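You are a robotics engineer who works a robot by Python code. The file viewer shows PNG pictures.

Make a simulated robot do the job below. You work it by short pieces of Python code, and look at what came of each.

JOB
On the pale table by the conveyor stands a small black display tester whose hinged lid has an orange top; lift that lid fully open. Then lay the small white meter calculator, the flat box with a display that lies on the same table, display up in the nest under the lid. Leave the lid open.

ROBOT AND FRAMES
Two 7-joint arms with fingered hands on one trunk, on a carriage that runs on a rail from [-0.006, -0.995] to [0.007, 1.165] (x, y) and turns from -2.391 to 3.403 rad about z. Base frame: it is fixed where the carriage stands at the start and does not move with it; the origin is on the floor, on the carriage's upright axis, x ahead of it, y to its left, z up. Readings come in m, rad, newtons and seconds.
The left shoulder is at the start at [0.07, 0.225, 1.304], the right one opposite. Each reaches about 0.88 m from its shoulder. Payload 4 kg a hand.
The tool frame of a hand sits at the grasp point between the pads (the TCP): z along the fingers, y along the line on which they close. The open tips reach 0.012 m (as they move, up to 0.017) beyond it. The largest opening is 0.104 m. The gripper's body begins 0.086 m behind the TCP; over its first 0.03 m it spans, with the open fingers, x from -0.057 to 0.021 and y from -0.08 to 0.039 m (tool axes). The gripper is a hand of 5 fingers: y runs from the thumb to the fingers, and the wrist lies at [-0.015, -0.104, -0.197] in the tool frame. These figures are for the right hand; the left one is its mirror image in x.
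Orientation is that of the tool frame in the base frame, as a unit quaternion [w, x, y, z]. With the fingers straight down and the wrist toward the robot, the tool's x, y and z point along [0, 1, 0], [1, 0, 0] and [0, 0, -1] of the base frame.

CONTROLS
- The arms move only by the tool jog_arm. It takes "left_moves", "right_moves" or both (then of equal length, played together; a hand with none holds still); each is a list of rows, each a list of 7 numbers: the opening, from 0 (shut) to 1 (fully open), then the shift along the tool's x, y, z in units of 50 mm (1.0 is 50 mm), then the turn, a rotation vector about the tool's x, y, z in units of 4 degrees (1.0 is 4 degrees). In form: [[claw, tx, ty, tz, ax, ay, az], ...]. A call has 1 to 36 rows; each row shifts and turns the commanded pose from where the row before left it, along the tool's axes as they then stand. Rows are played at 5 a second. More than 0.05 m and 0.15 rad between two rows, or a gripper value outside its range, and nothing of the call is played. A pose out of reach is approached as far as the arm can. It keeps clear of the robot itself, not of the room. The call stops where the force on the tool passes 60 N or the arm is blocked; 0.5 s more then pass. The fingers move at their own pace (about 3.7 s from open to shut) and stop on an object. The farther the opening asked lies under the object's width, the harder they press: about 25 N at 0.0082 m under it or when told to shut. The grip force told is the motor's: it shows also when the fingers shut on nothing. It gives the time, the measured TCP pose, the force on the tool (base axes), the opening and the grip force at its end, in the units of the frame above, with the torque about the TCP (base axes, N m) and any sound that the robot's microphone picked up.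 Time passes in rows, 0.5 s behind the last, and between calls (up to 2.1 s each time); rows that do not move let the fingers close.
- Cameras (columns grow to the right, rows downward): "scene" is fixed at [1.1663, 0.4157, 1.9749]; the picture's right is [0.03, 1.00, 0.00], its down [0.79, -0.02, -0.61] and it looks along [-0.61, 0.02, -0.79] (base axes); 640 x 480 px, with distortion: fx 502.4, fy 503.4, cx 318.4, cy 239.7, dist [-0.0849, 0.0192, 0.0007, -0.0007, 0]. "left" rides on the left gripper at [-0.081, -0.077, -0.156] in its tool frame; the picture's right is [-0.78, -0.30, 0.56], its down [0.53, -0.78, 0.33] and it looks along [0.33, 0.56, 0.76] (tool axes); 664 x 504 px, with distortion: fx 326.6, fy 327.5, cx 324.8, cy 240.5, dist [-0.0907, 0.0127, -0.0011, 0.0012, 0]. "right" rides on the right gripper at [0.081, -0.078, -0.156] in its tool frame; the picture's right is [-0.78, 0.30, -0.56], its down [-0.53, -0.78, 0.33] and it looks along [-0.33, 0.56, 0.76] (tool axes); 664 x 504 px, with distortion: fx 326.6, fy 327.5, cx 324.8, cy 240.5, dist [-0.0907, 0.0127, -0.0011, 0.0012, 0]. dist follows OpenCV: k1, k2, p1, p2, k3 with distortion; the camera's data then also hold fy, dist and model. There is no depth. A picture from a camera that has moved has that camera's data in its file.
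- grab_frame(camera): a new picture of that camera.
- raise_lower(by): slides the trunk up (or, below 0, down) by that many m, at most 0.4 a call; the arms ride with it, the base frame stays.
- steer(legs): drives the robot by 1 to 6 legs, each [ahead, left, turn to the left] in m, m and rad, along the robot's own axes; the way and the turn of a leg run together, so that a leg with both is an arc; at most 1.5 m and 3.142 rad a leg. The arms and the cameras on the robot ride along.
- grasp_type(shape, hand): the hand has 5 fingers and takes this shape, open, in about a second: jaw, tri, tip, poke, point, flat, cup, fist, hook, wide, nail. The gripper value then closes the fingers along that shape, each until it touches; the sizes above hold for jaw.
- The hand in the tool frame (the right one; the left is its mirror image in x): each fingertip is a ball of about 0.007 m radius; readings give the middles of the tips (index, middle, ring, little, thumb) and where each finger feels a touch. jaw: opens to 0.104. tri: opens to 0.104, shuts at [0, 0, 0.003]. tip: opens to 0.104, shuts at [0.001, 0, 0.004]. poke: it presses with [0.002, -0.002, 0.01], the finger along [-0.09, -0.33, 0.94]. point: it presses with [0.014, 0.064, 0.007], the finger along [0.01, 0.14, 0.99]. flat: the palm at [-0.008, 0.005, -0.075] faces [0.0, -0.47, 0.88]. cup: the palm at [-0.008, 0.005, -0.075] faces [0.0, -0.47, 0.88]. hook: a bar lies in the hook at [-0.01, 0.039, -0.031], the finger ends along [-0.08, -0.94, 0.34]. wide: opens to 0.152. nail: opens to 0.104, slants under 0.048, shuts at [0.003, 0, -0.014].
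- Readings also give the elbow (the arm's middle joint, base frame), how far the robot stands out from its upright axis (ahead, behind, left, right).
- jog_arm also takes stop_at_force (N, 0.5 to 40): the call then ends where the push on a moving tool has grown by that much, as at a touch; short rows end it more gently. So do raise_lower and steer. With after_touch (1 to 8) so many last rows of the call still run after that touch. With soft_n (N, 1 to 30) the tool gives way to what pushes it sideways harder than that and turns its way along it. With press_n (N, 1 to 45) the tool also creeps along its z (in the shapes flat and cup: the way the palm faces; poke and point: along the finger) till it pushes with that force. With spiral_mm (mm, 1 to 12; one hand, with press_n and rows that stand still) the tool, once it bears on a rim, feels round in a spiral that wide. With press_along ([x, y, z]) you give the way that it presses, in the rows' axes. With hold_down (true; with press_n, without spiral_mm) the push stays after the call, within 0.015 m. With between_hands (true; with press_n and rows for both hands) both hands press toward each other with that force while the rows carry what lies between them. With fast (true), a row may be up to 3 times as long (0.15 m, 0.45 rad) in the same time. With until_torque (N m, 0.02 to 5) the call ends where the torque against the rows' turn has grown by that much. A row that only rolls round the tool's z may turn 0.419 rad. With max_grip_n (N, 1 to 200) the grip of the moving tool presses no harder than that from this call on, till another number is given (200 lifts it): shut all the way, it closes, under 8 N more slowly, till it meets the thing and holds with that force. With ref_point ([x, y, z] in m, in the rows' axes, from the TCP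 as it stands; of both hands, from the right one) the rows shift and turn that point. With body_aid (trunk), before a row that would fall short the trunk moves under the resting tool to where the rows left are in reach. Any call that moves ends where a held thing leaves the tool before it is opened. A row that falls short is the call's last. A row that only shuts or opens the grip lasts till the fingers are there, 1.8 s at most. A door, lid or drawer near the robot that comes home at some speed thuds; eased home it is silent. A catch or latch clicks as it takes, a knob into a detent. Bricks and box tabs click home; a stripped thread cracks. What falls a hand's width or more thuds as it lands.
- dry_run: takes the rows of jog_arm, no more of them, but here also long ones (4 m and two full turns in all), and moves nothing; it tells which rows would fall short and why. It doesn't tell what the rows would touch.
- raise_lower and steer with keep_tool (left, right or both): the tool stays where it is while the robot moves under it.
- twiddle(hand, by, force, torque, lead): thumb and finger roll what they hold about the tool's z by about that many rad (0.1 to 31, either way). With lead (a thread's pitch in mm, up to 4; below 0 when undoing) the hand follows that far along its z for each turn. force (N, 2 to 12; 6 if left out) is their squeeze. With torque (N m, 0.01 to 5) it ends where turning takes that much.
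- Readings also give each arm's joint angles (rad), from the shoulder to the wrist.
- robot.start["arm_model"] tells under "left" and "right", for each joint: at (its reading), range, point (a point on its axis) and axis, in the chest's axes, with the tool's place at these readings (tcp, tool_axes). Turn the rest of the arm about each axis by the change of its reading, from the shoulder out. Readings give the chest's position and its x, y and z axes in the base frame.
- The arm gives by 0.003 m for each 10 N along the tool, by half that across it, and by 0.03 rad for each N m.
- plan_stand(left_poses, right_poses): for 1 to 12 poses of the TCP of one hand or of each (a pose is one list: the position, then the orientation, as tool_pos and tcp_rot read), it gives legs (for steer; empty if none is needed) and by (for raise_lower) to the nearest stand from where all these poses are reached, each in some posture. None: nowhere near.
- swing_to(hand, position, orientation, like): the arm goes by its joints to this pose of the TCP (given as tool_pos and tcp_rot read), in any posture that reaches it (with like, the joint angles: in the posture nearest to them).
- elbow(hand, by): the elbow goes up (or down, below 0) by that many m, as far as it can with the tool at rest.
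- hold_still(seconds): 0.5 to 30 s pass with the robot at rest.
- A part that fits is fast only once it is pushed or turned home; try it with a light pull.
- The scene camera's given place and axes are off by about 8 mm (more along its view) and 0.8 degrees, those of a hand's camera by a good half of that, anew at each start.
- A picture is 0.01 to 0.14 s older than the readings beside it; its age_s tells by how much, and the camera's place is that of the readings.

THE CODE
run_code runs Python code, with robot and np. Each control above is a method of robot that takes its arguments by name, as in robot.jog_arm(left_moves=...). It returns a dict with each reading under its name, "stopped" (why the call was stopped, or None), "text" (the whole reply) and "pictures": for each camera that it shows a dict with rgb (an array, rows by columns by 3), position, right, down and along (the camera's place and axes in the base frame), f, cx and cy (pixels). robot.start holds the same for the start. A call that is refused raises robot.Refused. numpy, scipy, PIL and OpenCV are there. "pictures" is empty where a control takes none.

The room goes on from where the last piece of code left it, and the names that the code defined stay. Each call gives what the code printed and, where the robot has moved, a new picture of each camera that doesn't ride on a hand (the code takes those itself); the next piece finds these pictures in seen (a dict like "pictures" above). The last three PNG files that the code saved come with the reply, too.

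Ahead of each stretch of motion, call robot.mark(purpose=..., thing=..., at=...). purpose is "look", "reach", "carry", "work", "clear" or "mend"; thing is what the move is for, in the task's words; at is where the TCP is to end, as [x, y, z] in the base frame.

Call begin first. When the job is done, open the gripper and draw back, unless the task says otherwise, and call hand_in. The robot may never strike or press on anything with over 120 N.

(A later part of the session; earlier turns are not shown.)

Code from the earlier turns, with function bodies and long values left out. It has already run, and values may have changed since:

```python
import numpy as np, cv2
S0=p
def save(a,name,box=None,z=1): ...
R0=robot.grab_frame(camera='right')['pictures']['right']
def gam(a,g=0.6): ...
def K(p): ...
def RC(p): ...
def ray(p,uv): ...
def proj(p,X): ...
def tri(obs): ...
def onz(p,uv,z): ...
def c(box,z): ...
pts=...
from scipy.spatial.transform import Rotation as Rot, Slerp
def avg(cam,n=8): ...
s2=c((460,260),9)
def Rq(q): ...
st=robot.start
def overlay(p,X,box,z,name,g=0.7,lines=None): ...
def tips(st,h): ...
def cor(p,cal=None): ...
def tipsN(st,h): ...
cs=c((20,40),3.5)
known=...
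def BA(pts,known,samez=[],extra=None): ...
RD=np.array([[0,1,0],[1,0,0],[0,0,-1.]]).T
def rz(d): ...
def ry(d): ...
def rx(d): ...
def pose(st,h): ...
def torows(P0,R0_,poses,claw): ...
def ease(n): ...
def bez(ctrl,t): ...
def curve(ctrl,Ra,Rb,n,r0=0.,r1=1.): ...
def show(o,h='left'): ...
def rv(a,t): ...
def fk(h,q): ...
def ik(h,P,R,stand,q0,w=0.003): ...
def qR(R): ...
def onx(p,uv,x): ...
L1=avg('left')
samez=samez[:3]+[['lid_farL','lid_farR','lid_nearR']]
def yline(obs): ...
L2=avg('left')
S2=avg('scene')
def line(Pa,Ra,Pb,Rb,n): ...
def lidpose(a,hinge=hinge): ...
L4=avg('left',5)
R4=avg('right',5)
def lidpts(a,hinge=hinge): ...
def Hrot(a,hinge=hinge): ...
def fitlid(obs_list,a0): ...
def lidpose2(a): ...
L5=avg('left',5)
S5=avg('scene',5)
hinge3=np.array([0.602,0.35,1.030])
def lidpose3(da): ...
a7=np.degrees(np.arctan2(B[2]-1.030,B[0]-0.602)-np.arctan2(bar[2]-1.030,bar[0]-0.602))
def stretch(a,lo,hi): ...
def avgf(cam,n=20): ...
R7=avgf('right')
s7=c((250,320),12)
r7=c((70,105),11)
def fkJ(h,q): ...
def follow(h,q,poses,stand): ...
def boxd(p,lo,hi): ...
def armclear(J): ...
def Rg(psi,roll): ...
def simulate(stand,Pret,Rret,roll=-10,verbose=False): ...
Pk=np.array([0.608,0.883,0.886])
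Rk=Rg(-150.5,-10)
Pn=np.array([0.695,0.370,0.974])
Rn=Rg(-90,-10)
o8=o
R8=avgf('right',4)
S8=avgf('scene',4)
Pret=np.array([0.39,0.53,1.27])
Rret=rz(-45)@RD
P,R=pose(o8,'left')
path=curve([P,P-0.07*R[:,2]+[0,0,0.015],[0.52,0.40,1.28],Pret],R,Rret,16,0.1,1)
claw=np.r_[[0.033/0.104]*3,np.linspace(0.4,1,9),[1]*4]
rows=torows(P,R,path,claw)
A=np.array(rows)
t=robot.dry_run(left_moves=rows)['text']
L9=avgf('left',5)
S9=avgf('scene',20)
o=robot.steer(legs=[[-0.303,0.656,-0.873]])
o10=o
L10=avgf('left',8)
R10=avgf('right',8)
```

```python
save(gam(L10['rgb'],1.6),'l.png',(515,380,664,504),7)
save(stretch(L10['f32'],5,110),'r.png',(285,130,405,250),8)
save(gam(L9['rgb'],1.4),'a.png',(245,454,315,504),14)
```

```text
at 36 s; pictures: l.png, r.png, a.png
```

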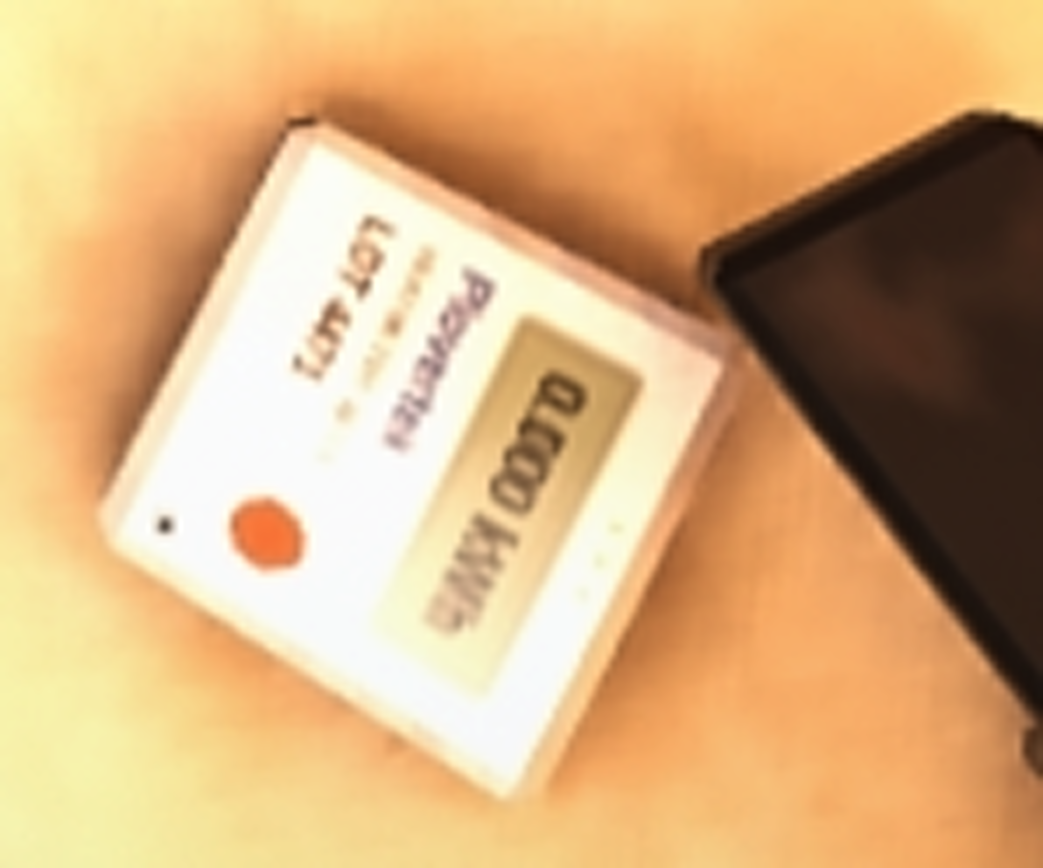

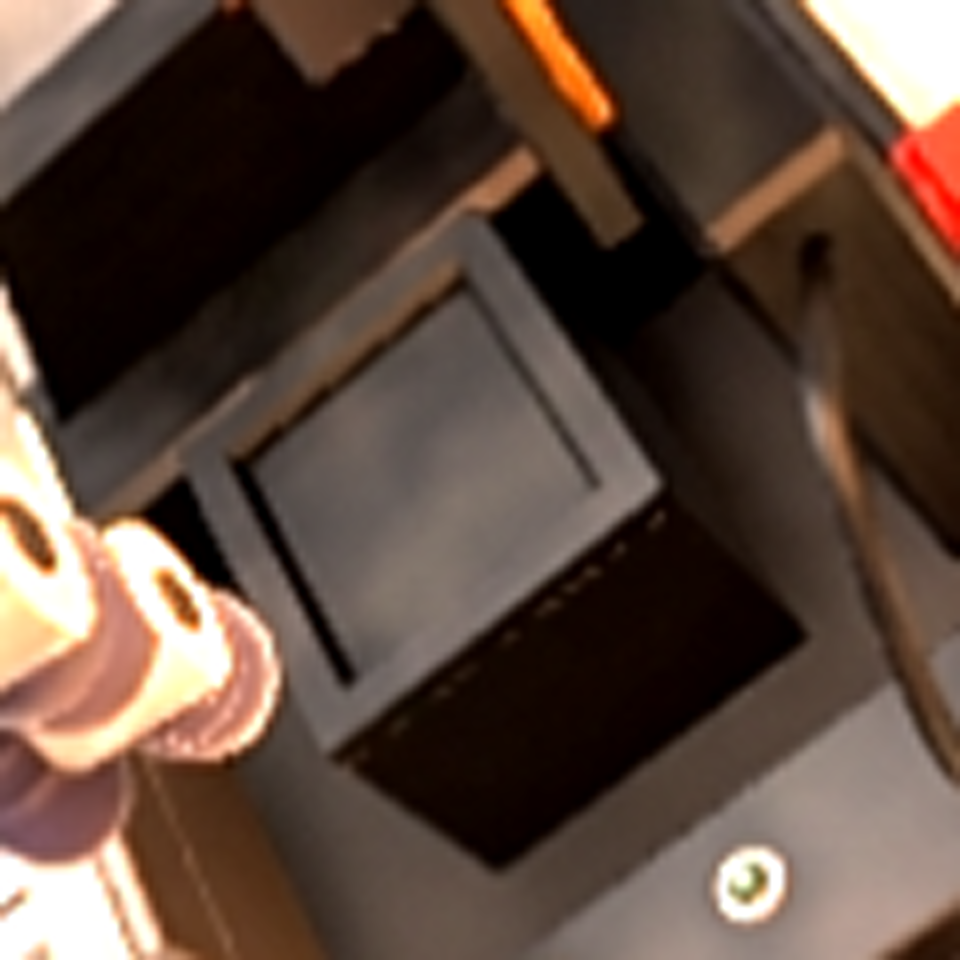

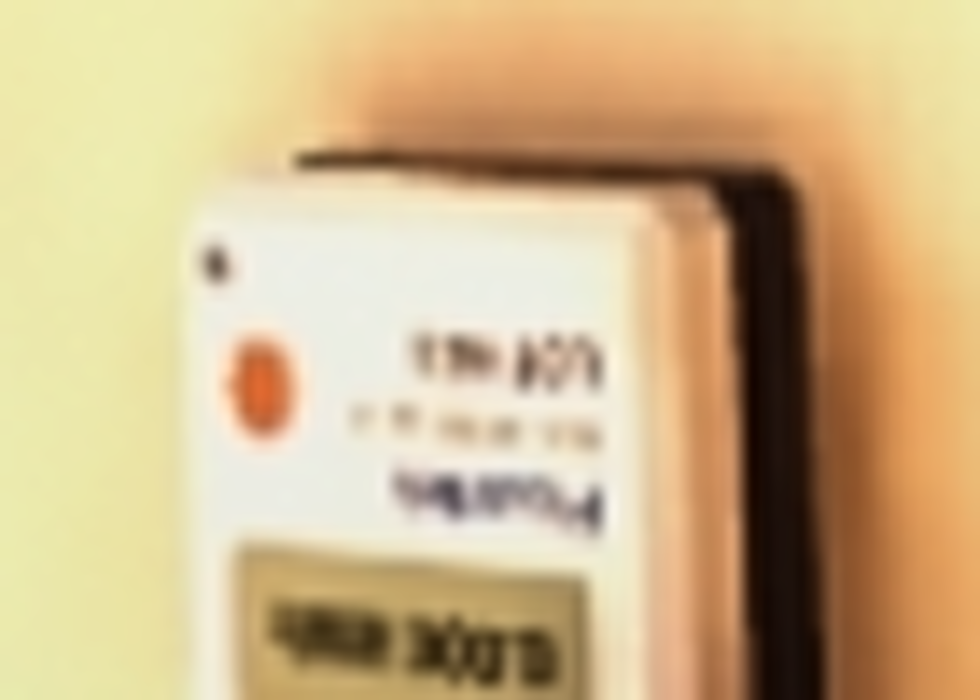

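```python
a10=c((515,380),7);n10=c((285,130),8);a9=c((245,454),14);sc=c((470,295),15)
L10['sig']=0.9;L9['sig']=0.9;L1['sig']=1.0
pts.update({
'c_btn':[(L10,a10(267,535)),(L9,a9(262,388)),(S0,sc(551,564))],
'c_dot':[(L10,a10(165,524)),(L9,a9(215,264)),(S0,sc(523,640))],
'c_d1':[(L10,a10(523,311)),(L9,a9(590,575)),(S0,sc(395,254))],
'c_d2':[(L10,a10(648,378)),(S0,sc(468,198))],
'c_d4':[(L10,a10(364,622)),(L9,a9(235,543)),(S0,sc(655,532))],
'n_nr':[(L10,n10(462,260)),(S0,s7(240,175))],
'n_nl':[(L10,n10(602,487)),(S0,s7(735,163))],
'n_fl':[(L10,n10(343,692)),(S0,s7(744,555))],
'n_fr':[(L10,n10(226,456)),(S0,s7(236,566)),(R0,r7(580,503))],
'b_nl':[(L10,n10(665,484)),(S0,s7(795,102))],
'b_fl':[(L10,n10(328,757)),(S0,s7(805,620))],
'b_nr':[(L10,n10(476,208)),(S0,s7(182,117))],
'b_flb':[(L10,n10(497,872)),(S0,s7(803,785))],
'lamp1':[(L10,a10(718,275)),(S0,s2(368,280))],
'lamp2':[(L10,a10(1020,128)),(S0,s2(326,143))],
})
pts['base_nearL']+=[(L10,(693/1.5,331/1.5)),(L9,(568/1.5,484/1.5))]
pts['tab_nearR']+=[(L10,(611/1.5,117/1.5)),(L9,(762/1.5,206/1.5))]
samez2=samez+[['c_dot','c_d1','c_d2','c_d4'],['n_nr','n_nl','n_fl','n_fr','b_nl','b_fl','b_nr']]
D=BA(pts,known,samez2)
for k,v in D.items(): print(k,v,[np.round(proj(cor(p),v)[0]-uv,1) for p,uv in pts[k]])
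```

```text
cost 34.008033901039674 276 {'scene': array([ 0.002 ,  0.0002, -0.0027,  0.0003, -0.0007, -0.0016]), 'left': array([ 0.0011,  0.0036, -0.0001, -0.0042, -0.0044, -0.0068]), 'right': array([-0.0078, -0.0064,  0.0067, -0.0038,  0.0038, -0.0093])}
or_farL [0.7415 0.4107 1.0326] [array([0. , 0.1]), array([-0.1,  0.1]), array([-0.4, -0.1]), array([-0.6, -0.2])]
or_farR [0.7416 0.3009 1.0326] [array([ 0. , -0.2]), array([ 0.2, -0.1]), array([ 0.4, -0.1]), array([0.2, 0.2])]
or_nearR [0.6114 0.3015 1.0332] [array([ 0.3, -0.3]), array([-0.4,  0.1]), array([0.8, 0.7]), array([ 0.3, -0.1])]
or_nearL [0.6119 0.4109 1.0327] [array([ 0.2, -0.5]), array([-0.6,  0. ]), array([-0.1,  0.4]), array([0. , 0.1])]
lid_farL [0.7508 0.4296 1.0253] [array([-0.2,  0.2]), array([ 0.7, -0. ]), array([ 0.5, -0.3]), array([0.3, 0.2])]
lid_farR [0.7507 0.2815 1.0251] [array([ 0.3, -0.1]), array([ 0.3, -0.7]), array([0.3, 0.1]), array([0.5, 0.5])]
lid_nearR [0.6019 0.2822 1.0256] [array([-0.2, -0.4]), array([-0.2,  0.9]), array([-0.3, -0.1])]
blk_nearR [0.5643 0.2739 1.0265] [array([-0.3, -0. ]), array([0.2, 0.2]), array([ 0. , -0.2])]
blk_nearL [0.5657 0.4377 1.0256] [array([-0.1,  0.1]), array([-0.2,  0. ])]
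blk_farR [0.599  0.2738 1.0239] [array([0.1, 0.1]), array([ 0.1, -0.2])]
base_nearR [0.542  0.2136 0.8762] [array([0. , 0.1]), array([ 0.1, -0.1])]
base_nearL [0.5429 0.5391 0.8757] [array([-0.,  1.]), array([-0.1,  0. ]), array([-0.9, -0.7]), array([-1.8,  0.1])]
base_farR [0.81   0.2111 0.8765] [array([0.5, 0.5]), array([0.1, 0.2]), array([-0.5,  0.9])]
tab_farR [0.8168 0.1411 0.8661] [array([-0.3, -0. ]), array([ 0.5, -0.1]), array([-0.4, -0.1]), array([-0. ,  1.3])]
tab_nearR [0.4217 0.1436 0.8659] [array([0., 0.]), array([ 0.5, -0.1]), array([-0.5,  0.3]), array([ 0.2, -0.6])]
side_topfarR [0.7399 0.2397 1.0237] [array([-0.1, -0.2]), array([-1.1, -0. ]), array([-1. ,  0.2])]
side_topnearR [0.6309 0.2429 1.0256] [array([0.1, 0.1]), array([ 0.1, -0.1])]
side_topnearL [0.6304 0.2713 1.0268] [array([-0.3, -0.4]), array([-0.2,  0.4])]
wall_L [0.7981 0.5281 0.9377] [array([0.3, 0.2]), array([ 0.3, -0.2]), array([ 0.4, -0.1])]
wall_M [0.7981 0.4485 0.9702] [array([-0.1, -0.2]), array([-0.4, -0.3]), array([-0. ,  0.1]), array([1.1, 0.1])]
tab_nearL [0.4283 0.9956 0.8664] [array([0.2, 0.2]), array([0.1, 0.3])]
c_btn [0.6333 0.8859 0.8971] [array([0.2, 0.1]), array([-0. , -0.5]), array([ 0., -0.])]
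c_dot [0.647  0.8779 0.8978] [array([ 0.2, -0.1]), array([ 0. , -0.3]), array([0.1, 0.1])]
c_d1 [0.5767 0.8729 0.8977] [array([0.2, 0.2]), array([-0.1, -0.2]), array([-0.2,  0. ])]
c_d2 [0.5666 0.8889 0.8977] [array([-0. , -0.2]), array([ 0.2, -0. ])]
c_d4 [0.6279 0.9035 0.8977] [array([0.2, 0.7]), array([ 0. , -0.7]), array([-0.3, -0.3])]
n_nr [0.6515 0.3242 0.9608] [array([-0.7, -0.2]), array([ 0.2, -0.2])]
n_nl [0.6521 0.4156 0.9612] [array([0.2, 0.4]), array([-0.2, -0. ])]
n_fl [0.7299 0.4156 0.9614] [array([0.4, 0.5]), array([-0.2,  0. ])]
n_fr [0.7293 0.3258 0.9612] [array([-0. ,  0.2]), array([ 0.2, -0.1]), array([0.2, 0.1])]
b_nl [0.6397 0.427  0.9613] [array([0.2, 0.4]), array([-0.2, -0.1])]
b_fl [0.7418 0.4266 0.9609] [array([-0.4,  0.2]), array([-0. , -0.2])]
b_nr [0.6401 0.3131 0.961 ] [array([-0.2, -0.6]), array([0.2, 0.1])]
b_flb [0.7411 0.4257 0.8805] [array([-0.1,  0.5]), array([-0.2, -0.2])]
lamp1 [0.5524 0.8734 0.9559] [array([-0. ,  0.2]), array([-0.2, -0.1])]
lamp2 [0.5061 0.8748 0.9517] [array([-0.,  0.]), array([-0., -0.])]
at 36 s; pictures: none, as the robot has not moved
```

```python
Lc=cor(L10)
top=np.array([onz(Lc,a10(*q),0.8977) for q in [(313,143),(725,362),(505,795),(115,530)]]);print(top,top.mean(0),np.linalg.norm(top-np.roll(top,1,0),axis=1))
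E=[[(283,135),(103,497)],[(325,122),(730,335)],[(748,372),(537,795)],[(497,801),(107,547)]]
th=np.degrees(np.arctan2(*(D['c_d4']-D['c_d1'])[[1,0]]));print(th)
for e in E:
    a,b=[onz(Lc,a10(*q),0.894) for q in e];print(np.degrees(np.arctan2(*(b-a)[[1,0]])),rz(-30)@(a-[0.61,0.882,0]),rz(-30)@(b-[0.61,0.882,0]))
def boxlines(cn,R,sz):
    h=np.array(sz)/2;s_=np.array([[1,1],[1,-1],[-1,-1],[-1,1],[1,1]])
    T=np.c_[s_*h[:2],np.full(5,h[2])];Bm=np.c_[s_*h[:2],np.full(5,-h[2])]
    return [x@R.T+cn for x in [T,Bm]+[np.array([T[i],Bm[i]]) for i in range(4)]]
CC=np.array([0.6095,0.8815,0.8805]);CS=[0.085,0.071,0.028];CR=rz(30)
overlay(Lc,None,(515,380,664,504),7,'l.png',1.4,boxlines(CC,CR,CS))
overlay(cor(S9),None,(470,295,535,355),15,'a.png',1.2,boxlines(CC,CR,CS))
overlay(cor(L9),None,(245,454,315,504),14,'r.png',1.2,boxlines(CC,CR,CS))
```

```text
[[0.589  0.836  0.8977]
 [0.5554 0.8917 0.8977]
 [0.6238 0.9322 0.8977]
 [0.6554 0.8755 0.8977]] [0.6059 0.8838 0.8977] [0.0772 0.0651 0.0795 0.0649]
30.78699192127899
31.30219312759628 [-0.0397 -0.0338  0.894 ] [ 0.0329 -0.0322  0.894 ]
121.13843030194258 [-0.0454 -0.0291  0.894 ] [-0.0467  0.0353  0.894 ]
30.86793148151397 [-0.0428  0.0396  0.894 ] [0.0348 0.0407 0.894 ]
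-59.30789772409366 [0.0392 0.0366 0.894 ] [ 0.04  -0.028  0.894]
at 36 s; pictures: l.png, a.png, r.png
```

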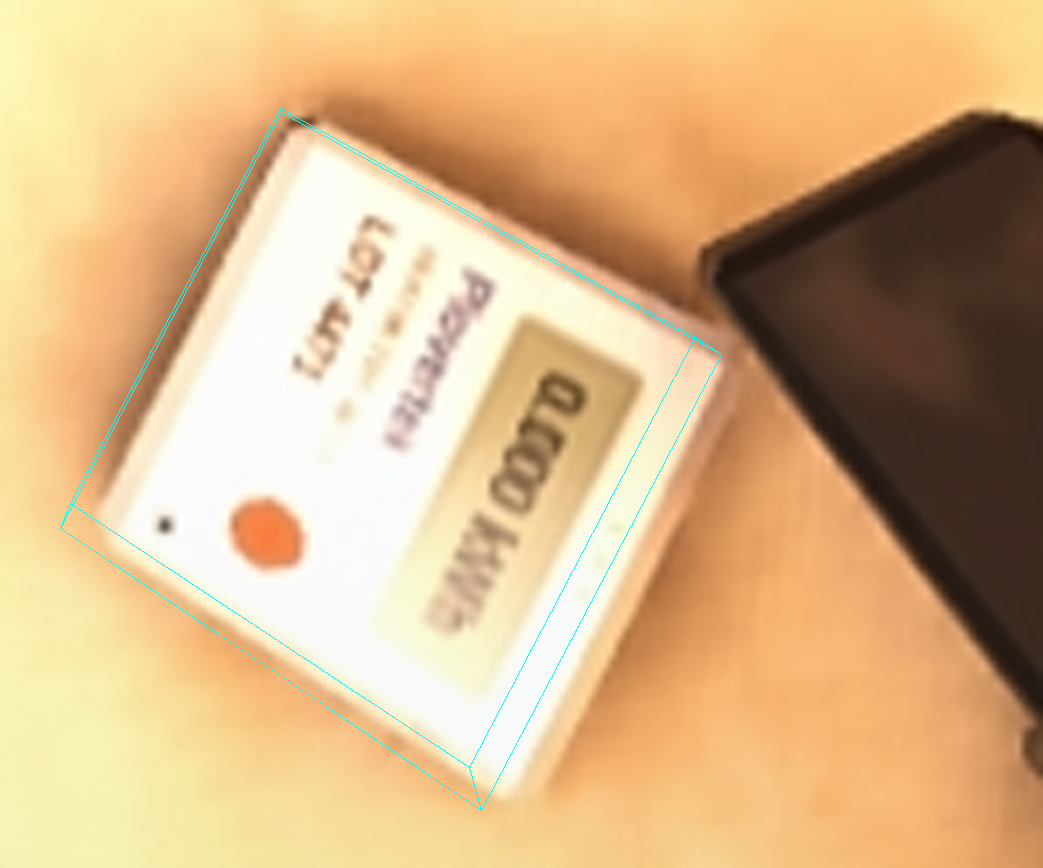

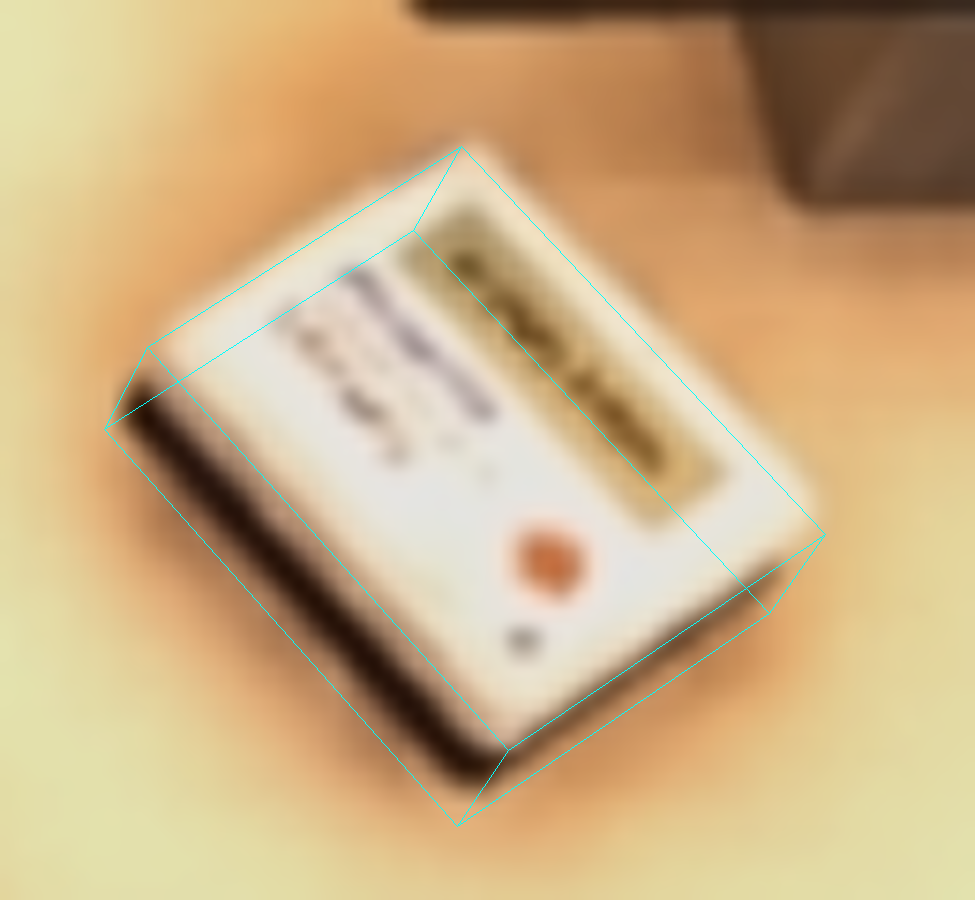

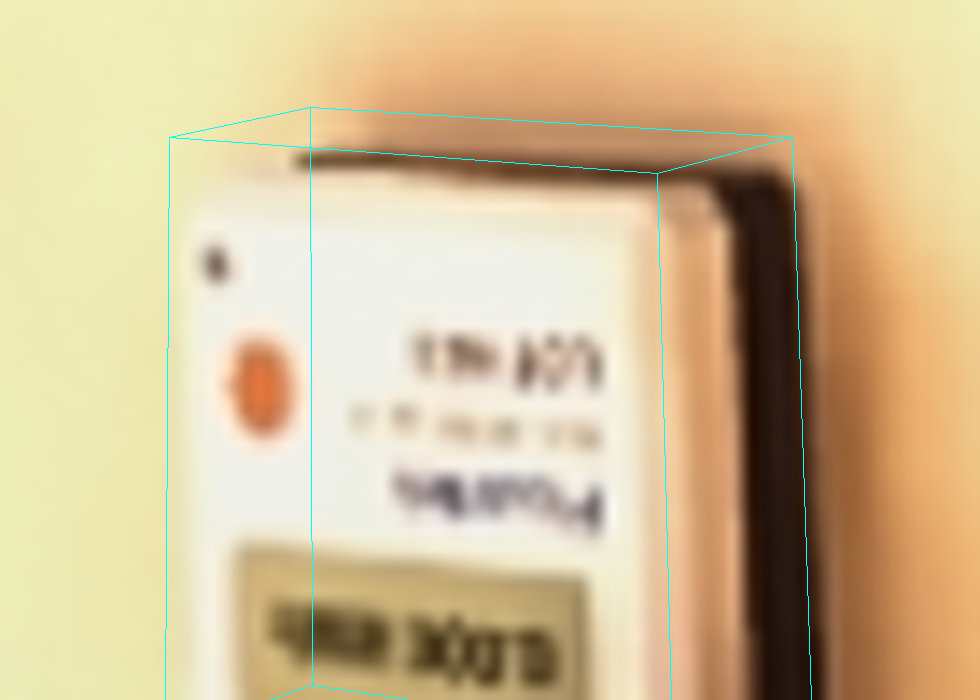

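```python
print('pocket floor',onx(Lc,n10(253,467),0.7293),tri([(Lc,n10(253,467)),(cor(R0),r7(548,520))]))
P0,R0t=pose(st,'left')
for q_,xx in (((1093,120),0.465),((1101,165),0.48),((1103,240),0.495)): print(R0t.T@(onx(cor(S0),cs(*q_),xx)-P0))
CC=np.array([0.6054,0.8835,0.8805]);CS=[0.0845,0.072,0.028];CR=rz(31)
roll=-12;Rk=Rg(-149,roll);Pk=np.array([*CC[:2],0.8895])+0.007*rz(-59)@[1,0,0]
P,R=pose(o10,'left');pre=Pk+[0.004,-0.006,0.085]
path=curve([P,pre+[0,0,0.12],pre],R,Rk,16,0,0.95)
rows=torows(P,R,path,1);A=np.array(rows);print(np.linalg.norm(A[:,1:4],axis=1).max(),np.radians(4*np.linalg.norm(A[:,4:],axis=1).max()))
t=robot.dry_run(left_moves=rows+torows(pre,Rk,line(pre,Rk,Pk,Rk,3),1))['text'];print(t)
if t.startswith('every'):
    robot.mark(purpose='reach',thing='white meter calculator',at=Pk.tolist())
    o=robot.grasp_type(shape='tri',hand='left');print(o['left_fingertips'])
    o=robot.jog_arm(left_moves=rows);show(o);o11=o
    P,R=pose(o,'left');print(P-pre,np.degrees(Rot.from_matrix(Rk.T@R).as_rotvec()))
    L11=avgf('left',6);S11=avgf('scene',8)
    LAMP=boxlines(np.array([0.529,0.935,0.9425]),np.eye(3),[0.052,0.13,0.025])
    overlay(cor(L11),tips(o,'left'),(200,150,600,504),2.8,'l.png',1.0,boxlines(CC,CR,CS)+LAMP)
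    overlay(cor(S11),tips(o,'left'),(450,230,640,380),5.5,'a.png',1.0,boxlines(CC,CR,CS)+LAMP)
```

```text
pocket floor [0.7293 0.3167 0.9439] (array([0.7257, 0.3295, 0.9561]), [array([-0.,  0.]), array([-0.,  0.])])
[-0.0223  0.0294 -0.0944]
[-0.019   0.0444 -0.0801]
[-0.018   0.0594 -0.0486]
0.649947399284482 0.09880378252087722
every row is in reach
left fingertips at the last pose, as now bent (base frame): [[0.555, 0.853, 0.889], [0.563, 0.839, 0.884], [0.571, 0.823, 0.884], [0.583, 0.809, 0.9], [0.66, 0.909, 0.888]]
[[-0.0083, 0.0557, 0.0039], [0.0087, 0.0588, 0.0043], [0.025, -0.0078, -0.0517], [0.0371, -0.0091, -0.0563], [-0.0007, -0.0606, 0.0018]]
{'stopped': None, 'time': 40.0, 'left_tool_pos': [0.6121, 0.8722, 0.9757], 'left_tcp_rot': [-0.052, 0.866, -0.49, -0.089], 'left_contact_force': [0.7, 0.1, -0.2], 'left_torque': [0.02, 0.0, 0.0], 'left_gripper_width': 0.1034, 'left_gripper_force': 0.1, 'left_joint angles': [0.923, 1.682, -1.452, 1.379, 2.224, -1.573, -2.115], 'left_elbow': [0.4782, 1.0058, 1.3136], 'chest position': [0.0042, 0.6905, 1.3028]}
[-0.0009  0.0007  0.0012] [ 0.1637  0.1723 -0.0131]
at 40 s; pictures: scene, l.png, a.png
```

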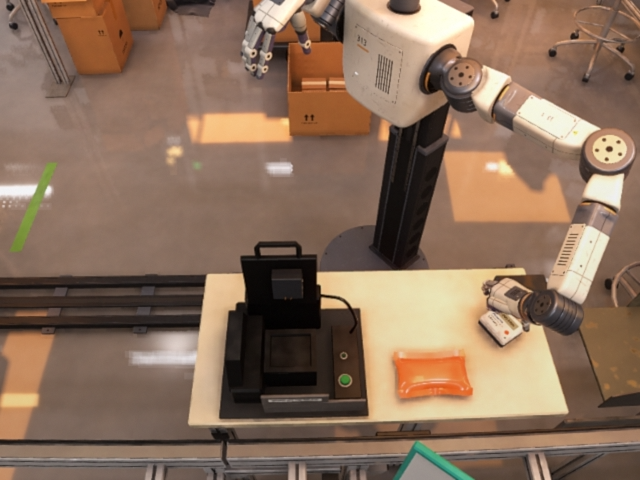

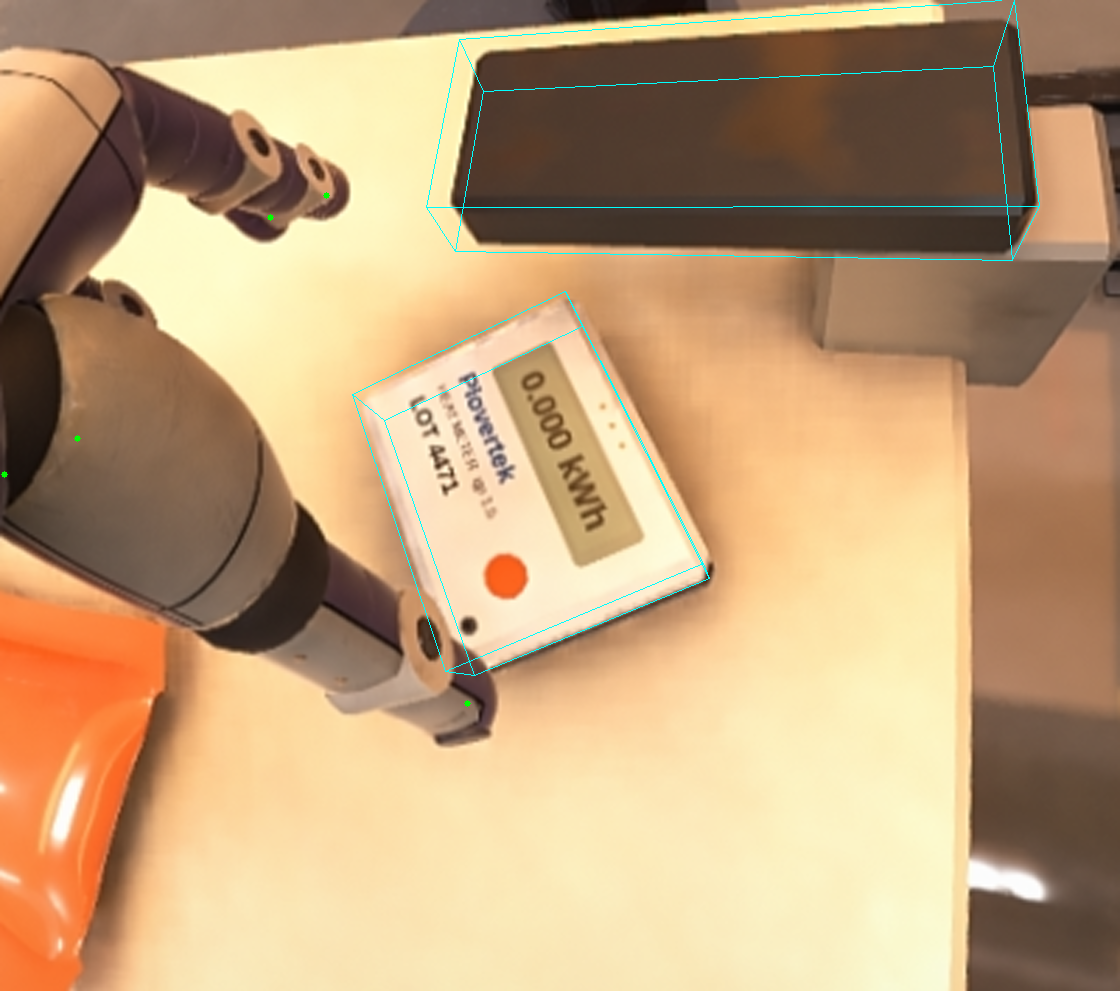

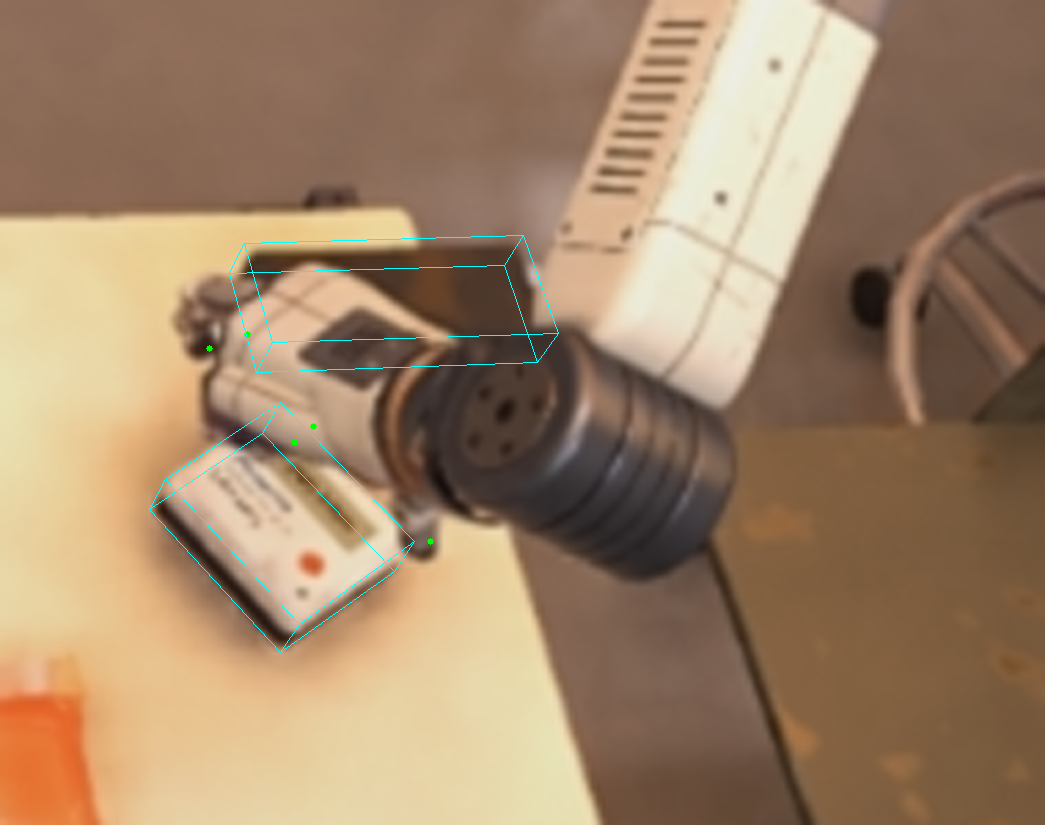

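```python
a11=c((200,150),2.8);L11['sig']=1.0
for k,uv in {'c_btn':(506,576),'c_dot':(468,625),'c_d1':(491,368),'c_d2':(551,340),'c_d4':(578,568)}.items():
    print(k,onz(cor(L11),a11(*uv),0.8977)-D[k],tri([(cor(p),u) for p,u in pts[k]]+[(cor(L11),a11(*uv))]))
    pts[k].append((L11,a11(*uv)))
pts['tab_nearL'].append((L11,a11(943,3)))
pts['lamp1'].append((L11,a11(456,200)))
D=BA(pts,known,samez2)
for k,v in D.items():
    if k[:2] in('c_','n_','la','ta'): print(k,v,[np.round(proj(cor(p),v)[0]-uv,1) for p,uv in pts[k]])
save(gam(L11['rgb'],1.5),'l.png',(315,240,470,405),6.5)
```

```text
c_btn [0.0006 0.0018 0.0006] (array([0.6334, 0.8866, 0.8962]), [array([0.5, 0.5]), array([ 0.2, -0.3]), array([0.2, 0.2]), array([-0.8, -0.7])])
c_dot [ 0.0008  0.0017 -0.0001] (array([0.6473, 0.8785, 0.897 ]), [array([0.4, 0.4]), array([ 0.1, -0.2]), array([0.3, 0.3]), array([-1., -1.])])
c_d1 [ 0.0004  0.0018 -0.    ] (array([0.5766, 0.8736, 0.8968]), [array([0.6, 0.7]), array([0.1, 0.1]), array([-0.1,  0.2]), array([-0.9, -0.2])])
c_d2 [0.0007 0.0023 0.    ] (array([0.5661, 0.8897, 0.8949]), [array([0.7, 0.1]), array([0.2, 0.3]), array([-0.8, -0.4])])
c_d4 [0.0011 0.0026 0.    ] (array([0.6282, 0.9047, 0.8961]), [array([0.6, 1.6]), array([ 0.3, -0.4]), array([0. , 0.1]), array([-1.3, -1.2])])
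cost 40.018418298735305 290 {'scene': array([ 0.0009, -0.0012, -0.0037, -0.0014,  0.0007, -0.0016]), 'left': array([ 0.0007,  0.0029, -0.0001, -0.0067, -0.0032, -0.0057]), 'right': array([-0.0079, -0.0066,  0.0062, -0.0051,  0.0039, -0.0105])}
tab_farR [0.8171 0.1405 0.8626] [array([-0.3, -0. ]), array([0.4, 0.1]), array([-0.3,  0.1]), array([-0.1,  1.5])]
tab_nearR [0.421  0.1432 0.8625] [array([ 0.1, -0.1]), array([0.4, 0. ]), array([-0.1,  0.3]), array([ 0.6, -0.3])]
tab_nearL [0.4273 1.0013 0.8622] [array([-0.3,  0.3]), array([1. , 0.5]), array([-1. , -0.2])]
c_btn [0.6339 0.8872 0.8964] [array([0.2, 0.3]), array([ 0. , -0.8]), array([-0. , -0.1]), array([ 0.1, -0.1])]
c_dot [0.6478 0.8792 0.8966] [array([0.1, 0.1]), array([ 0.1, -0.7]), array([0. , 0.1]), array([ 0.2, -0.2])]
c_d1 [0.5769 0.8743 0.8966] [array([0.3, 0.4]), array([ 0.1, -0.5]), array([-0.3, -0.1]), array([0. , 0.1])]
c_d2 [0.5669 0.8904 0.8962] [array([0.1, 0.2]), array([ 0.1, -0. ]), array([-0.3, -0.1])]
c_d4 [0.6288 0.9054 0.8962] [array([0.1, 1.4]), array([ 0.1, -1. ]), array([-0.2, -0.1]), array([-0.3, -0.3])]
n_nr [0.6518 0.3245 0.9595] [array([-0.6, -0.3]), array([ 0.2, -0.1])]
n_nl [0.6524 0.416  0.96  ] [array([0.2, 0.4]), array([-0.2, -0. ])]
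n_fl [0.7303 0.4159 0.9601] [array([0.4, 0.5]), array([-0.2,  0. ])]
n_fr [0.7294 0.3259 0.9598] [array([0.2, 0. ]), array([ 0.2, -0.2]), array([ 0.3, -0. ])]
lamp1 [0.5515 0.8755 0.9516] [array([1.1, 0.5]), array([-0.4,  0.2]), array([-0.7,  0.4])]
lamp2 [0.5061 0.8759 0.9505] [array([-0. ,  0.2]), array([-0.2, -0.1])]
at 40 s; pictures: l.png
```

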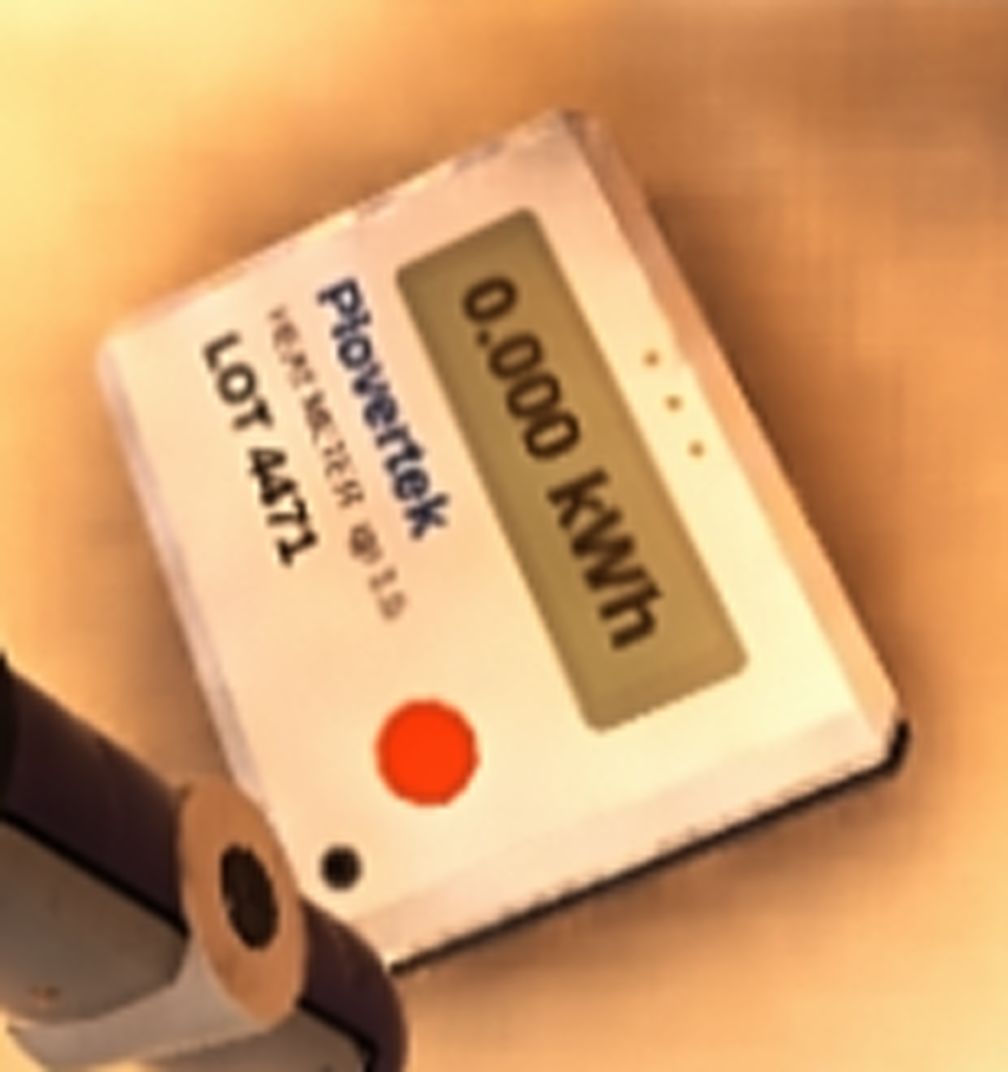

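```python
CC=np.array([0.6061,0.8851,0.879])
Pk=np.array([*CC[:2],0.888])+0.004*rz(-59)@[1,0,0]+0.001*Rk[:,1]
P,R=pose(o11,'left');Pc=0.5*(P+pre)
path=curve([Pc,Pk+[0.001,-0.002,0.04],Pk],Rk,Rk,9)
o=robot.jog_arm(left_moves=torows(Pc,Rk,path,1));show(o);o12=o;print(o.get('left_touch'),Pk)
L12=avgf('left',5)
overlay(cor(L12),tips(o,'left'),(200,120,560,480),3,'a.png',1.0,boxlines(CC,CR,CS))
if not o['stopped'] and not o.get('left_touch') and np.linalg.norm(o['left_contact_force'])<3:
    o=robot.jog_arm(left_moves=[[0.6,0,0,0,0,0,0]]*2,max_grip_n=16);show(o);o13=o;print(o.get('left_touch'),o['left_fingertips'])
    L13=avgf('left',5)
    overlay(cor(L13),tips(o,'left'),(200,120,560,480),3,'l.png',1.0,boxlines(CC,CR,CS))
```

```text
{'stopped': None, 'time': 42.1, 'left_tool_pos': [0.6071, 0.8796, 0.8888], 'left_tcp_rot': [-0.053, 0.866, -0.489, -0.089], 'left_contact_force': [0.4, 0.1, -0.3], 'left_torque': [0.04, 0.02, -0.04], 'left_gripper_width': 0.1034, 'left_gripper_force': 0.1, 'left_joint angles': [0.803, 1.55, -1.562, 1.239, 2.293, -1.403, -2.26], 'left_elbow': [0.495, 0.9792, 1.2834], 'chest position': [0.0041, 0.6905, 1.3028]}
None [0.6073 0.8812 0.888 ]
{'stopped': None, 'time': 43.7, 'left_tool_pos': [0.607, 0.8796, 0.8889], 'left_tcp_rot': [-0.052, 0.866, -0.489, -0.089], 'left_contact_force': [-0.1, 0.0, -0.1], 'left_torque': [-0.02, 0.04, -0.01], 'left_gripper_width': 0.086, 'left_gripper_force': 15.6, 'left_joint angles': [0.803, 1.55, -1.562, 1.239, 2.293, -1.403, -2.26], 'left_elbow': [0.4976, 0.9798, 1.2834], 'chest position': [0.0042, 0.6905, 1.3028]}
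[[-0.0085, 0.0428, 0.0017], [0.009, 0.0436, 0.0039], None, None, [-0.0007, -0.042, -0.0032]] [[-0.0085, 0.0467, 0.0054], [0.0098, 0.0465, 0.0046], [0.0247, -0.0069, -0.0637], [0.0365, -0.0075, -0.0678], [0.0, -0.0479, 0.0046]]
at 44 s; pictures: scene, a.png, l.png
```

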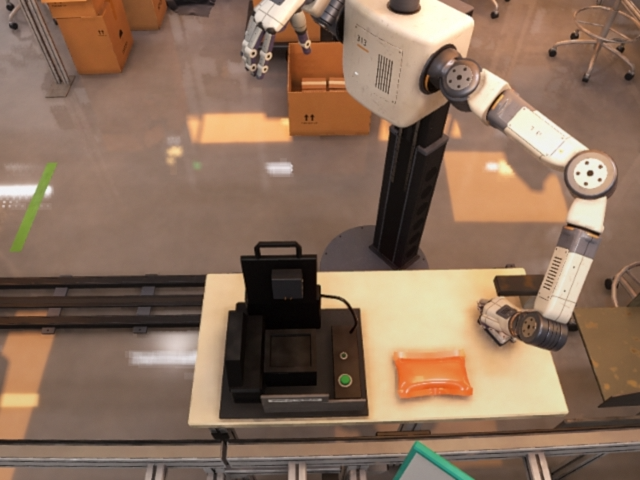

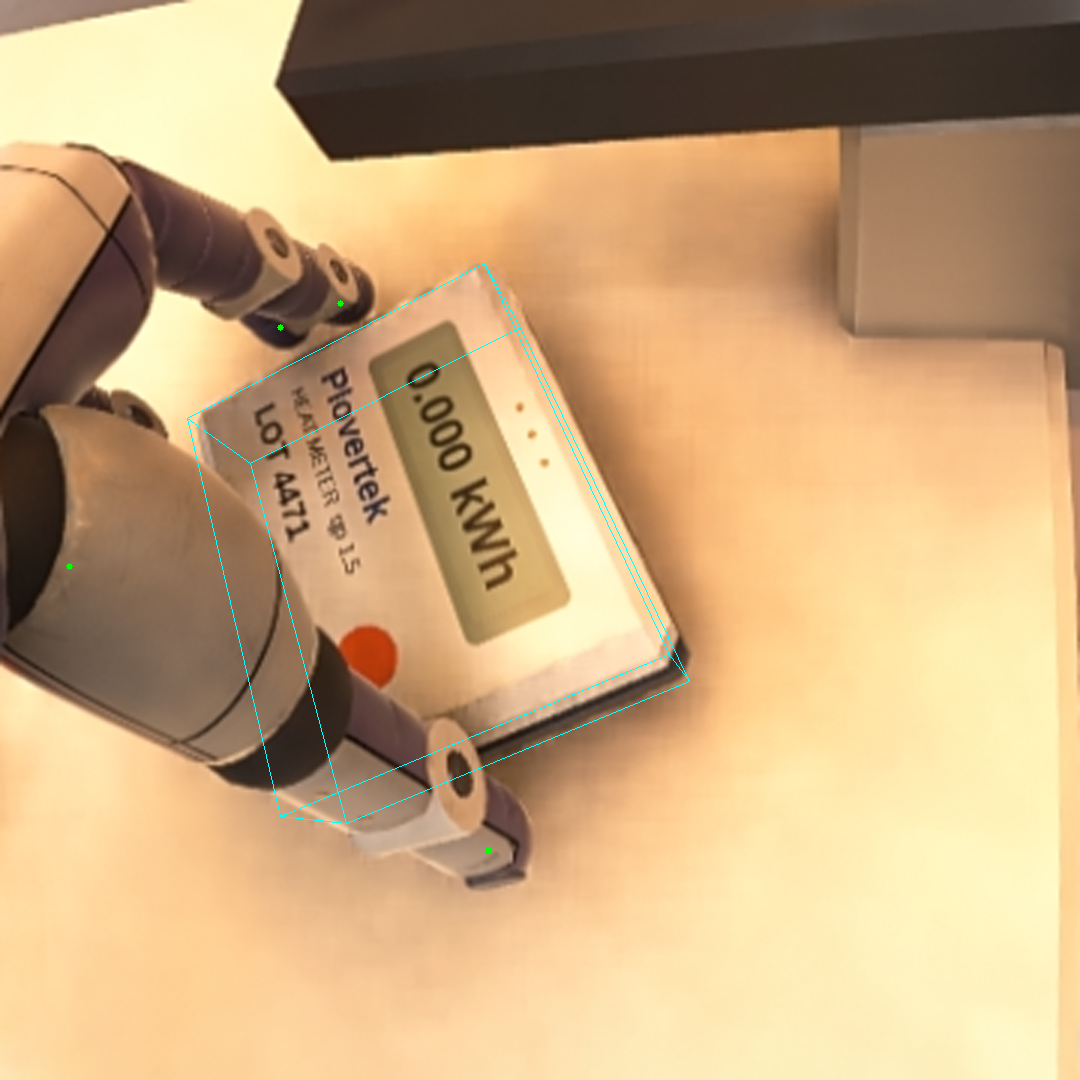

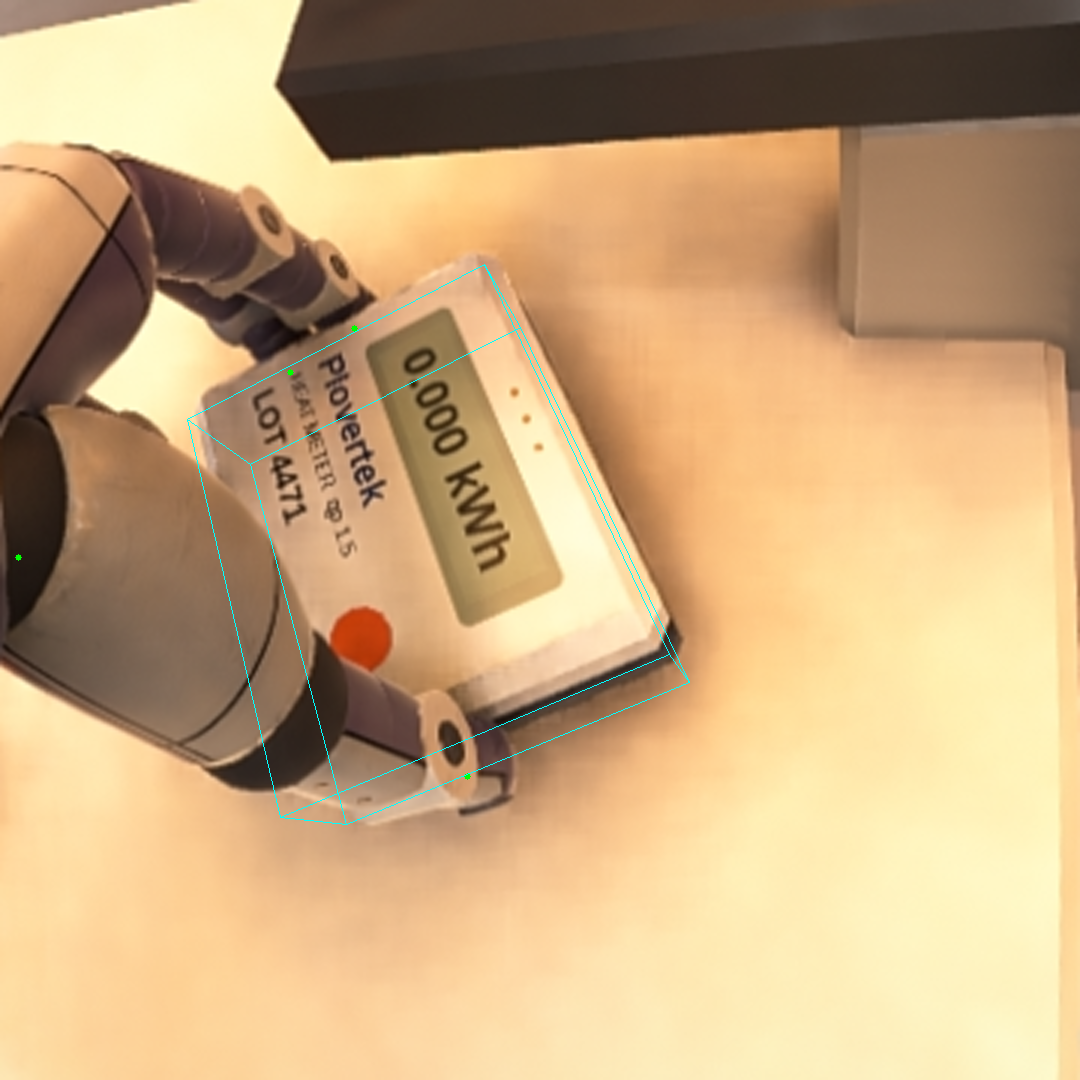

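```python
def cambox(Lp,sz=(0.03,0.03,0.025),back=0.016):
    Rr=RC(Lp);return boxlines(np.array(Lp['position'])-back*Rr[:,2],Rr,sz)
overlay(cor(R4),[L4['position']],(40,20,170,130),8,'r.png',0.7,cambox(L4))
overlay(cor(S5),[L5['position']],(205,120,305,200),10,'a.png',0.7,cambox(L5))
overlay(cor(S2),[L2['position']],(200,260,300,340),10,'l.png',0.7,cambox(L2))
```

```text
at 44 s; pictures: r.png, a.png, l.png
```

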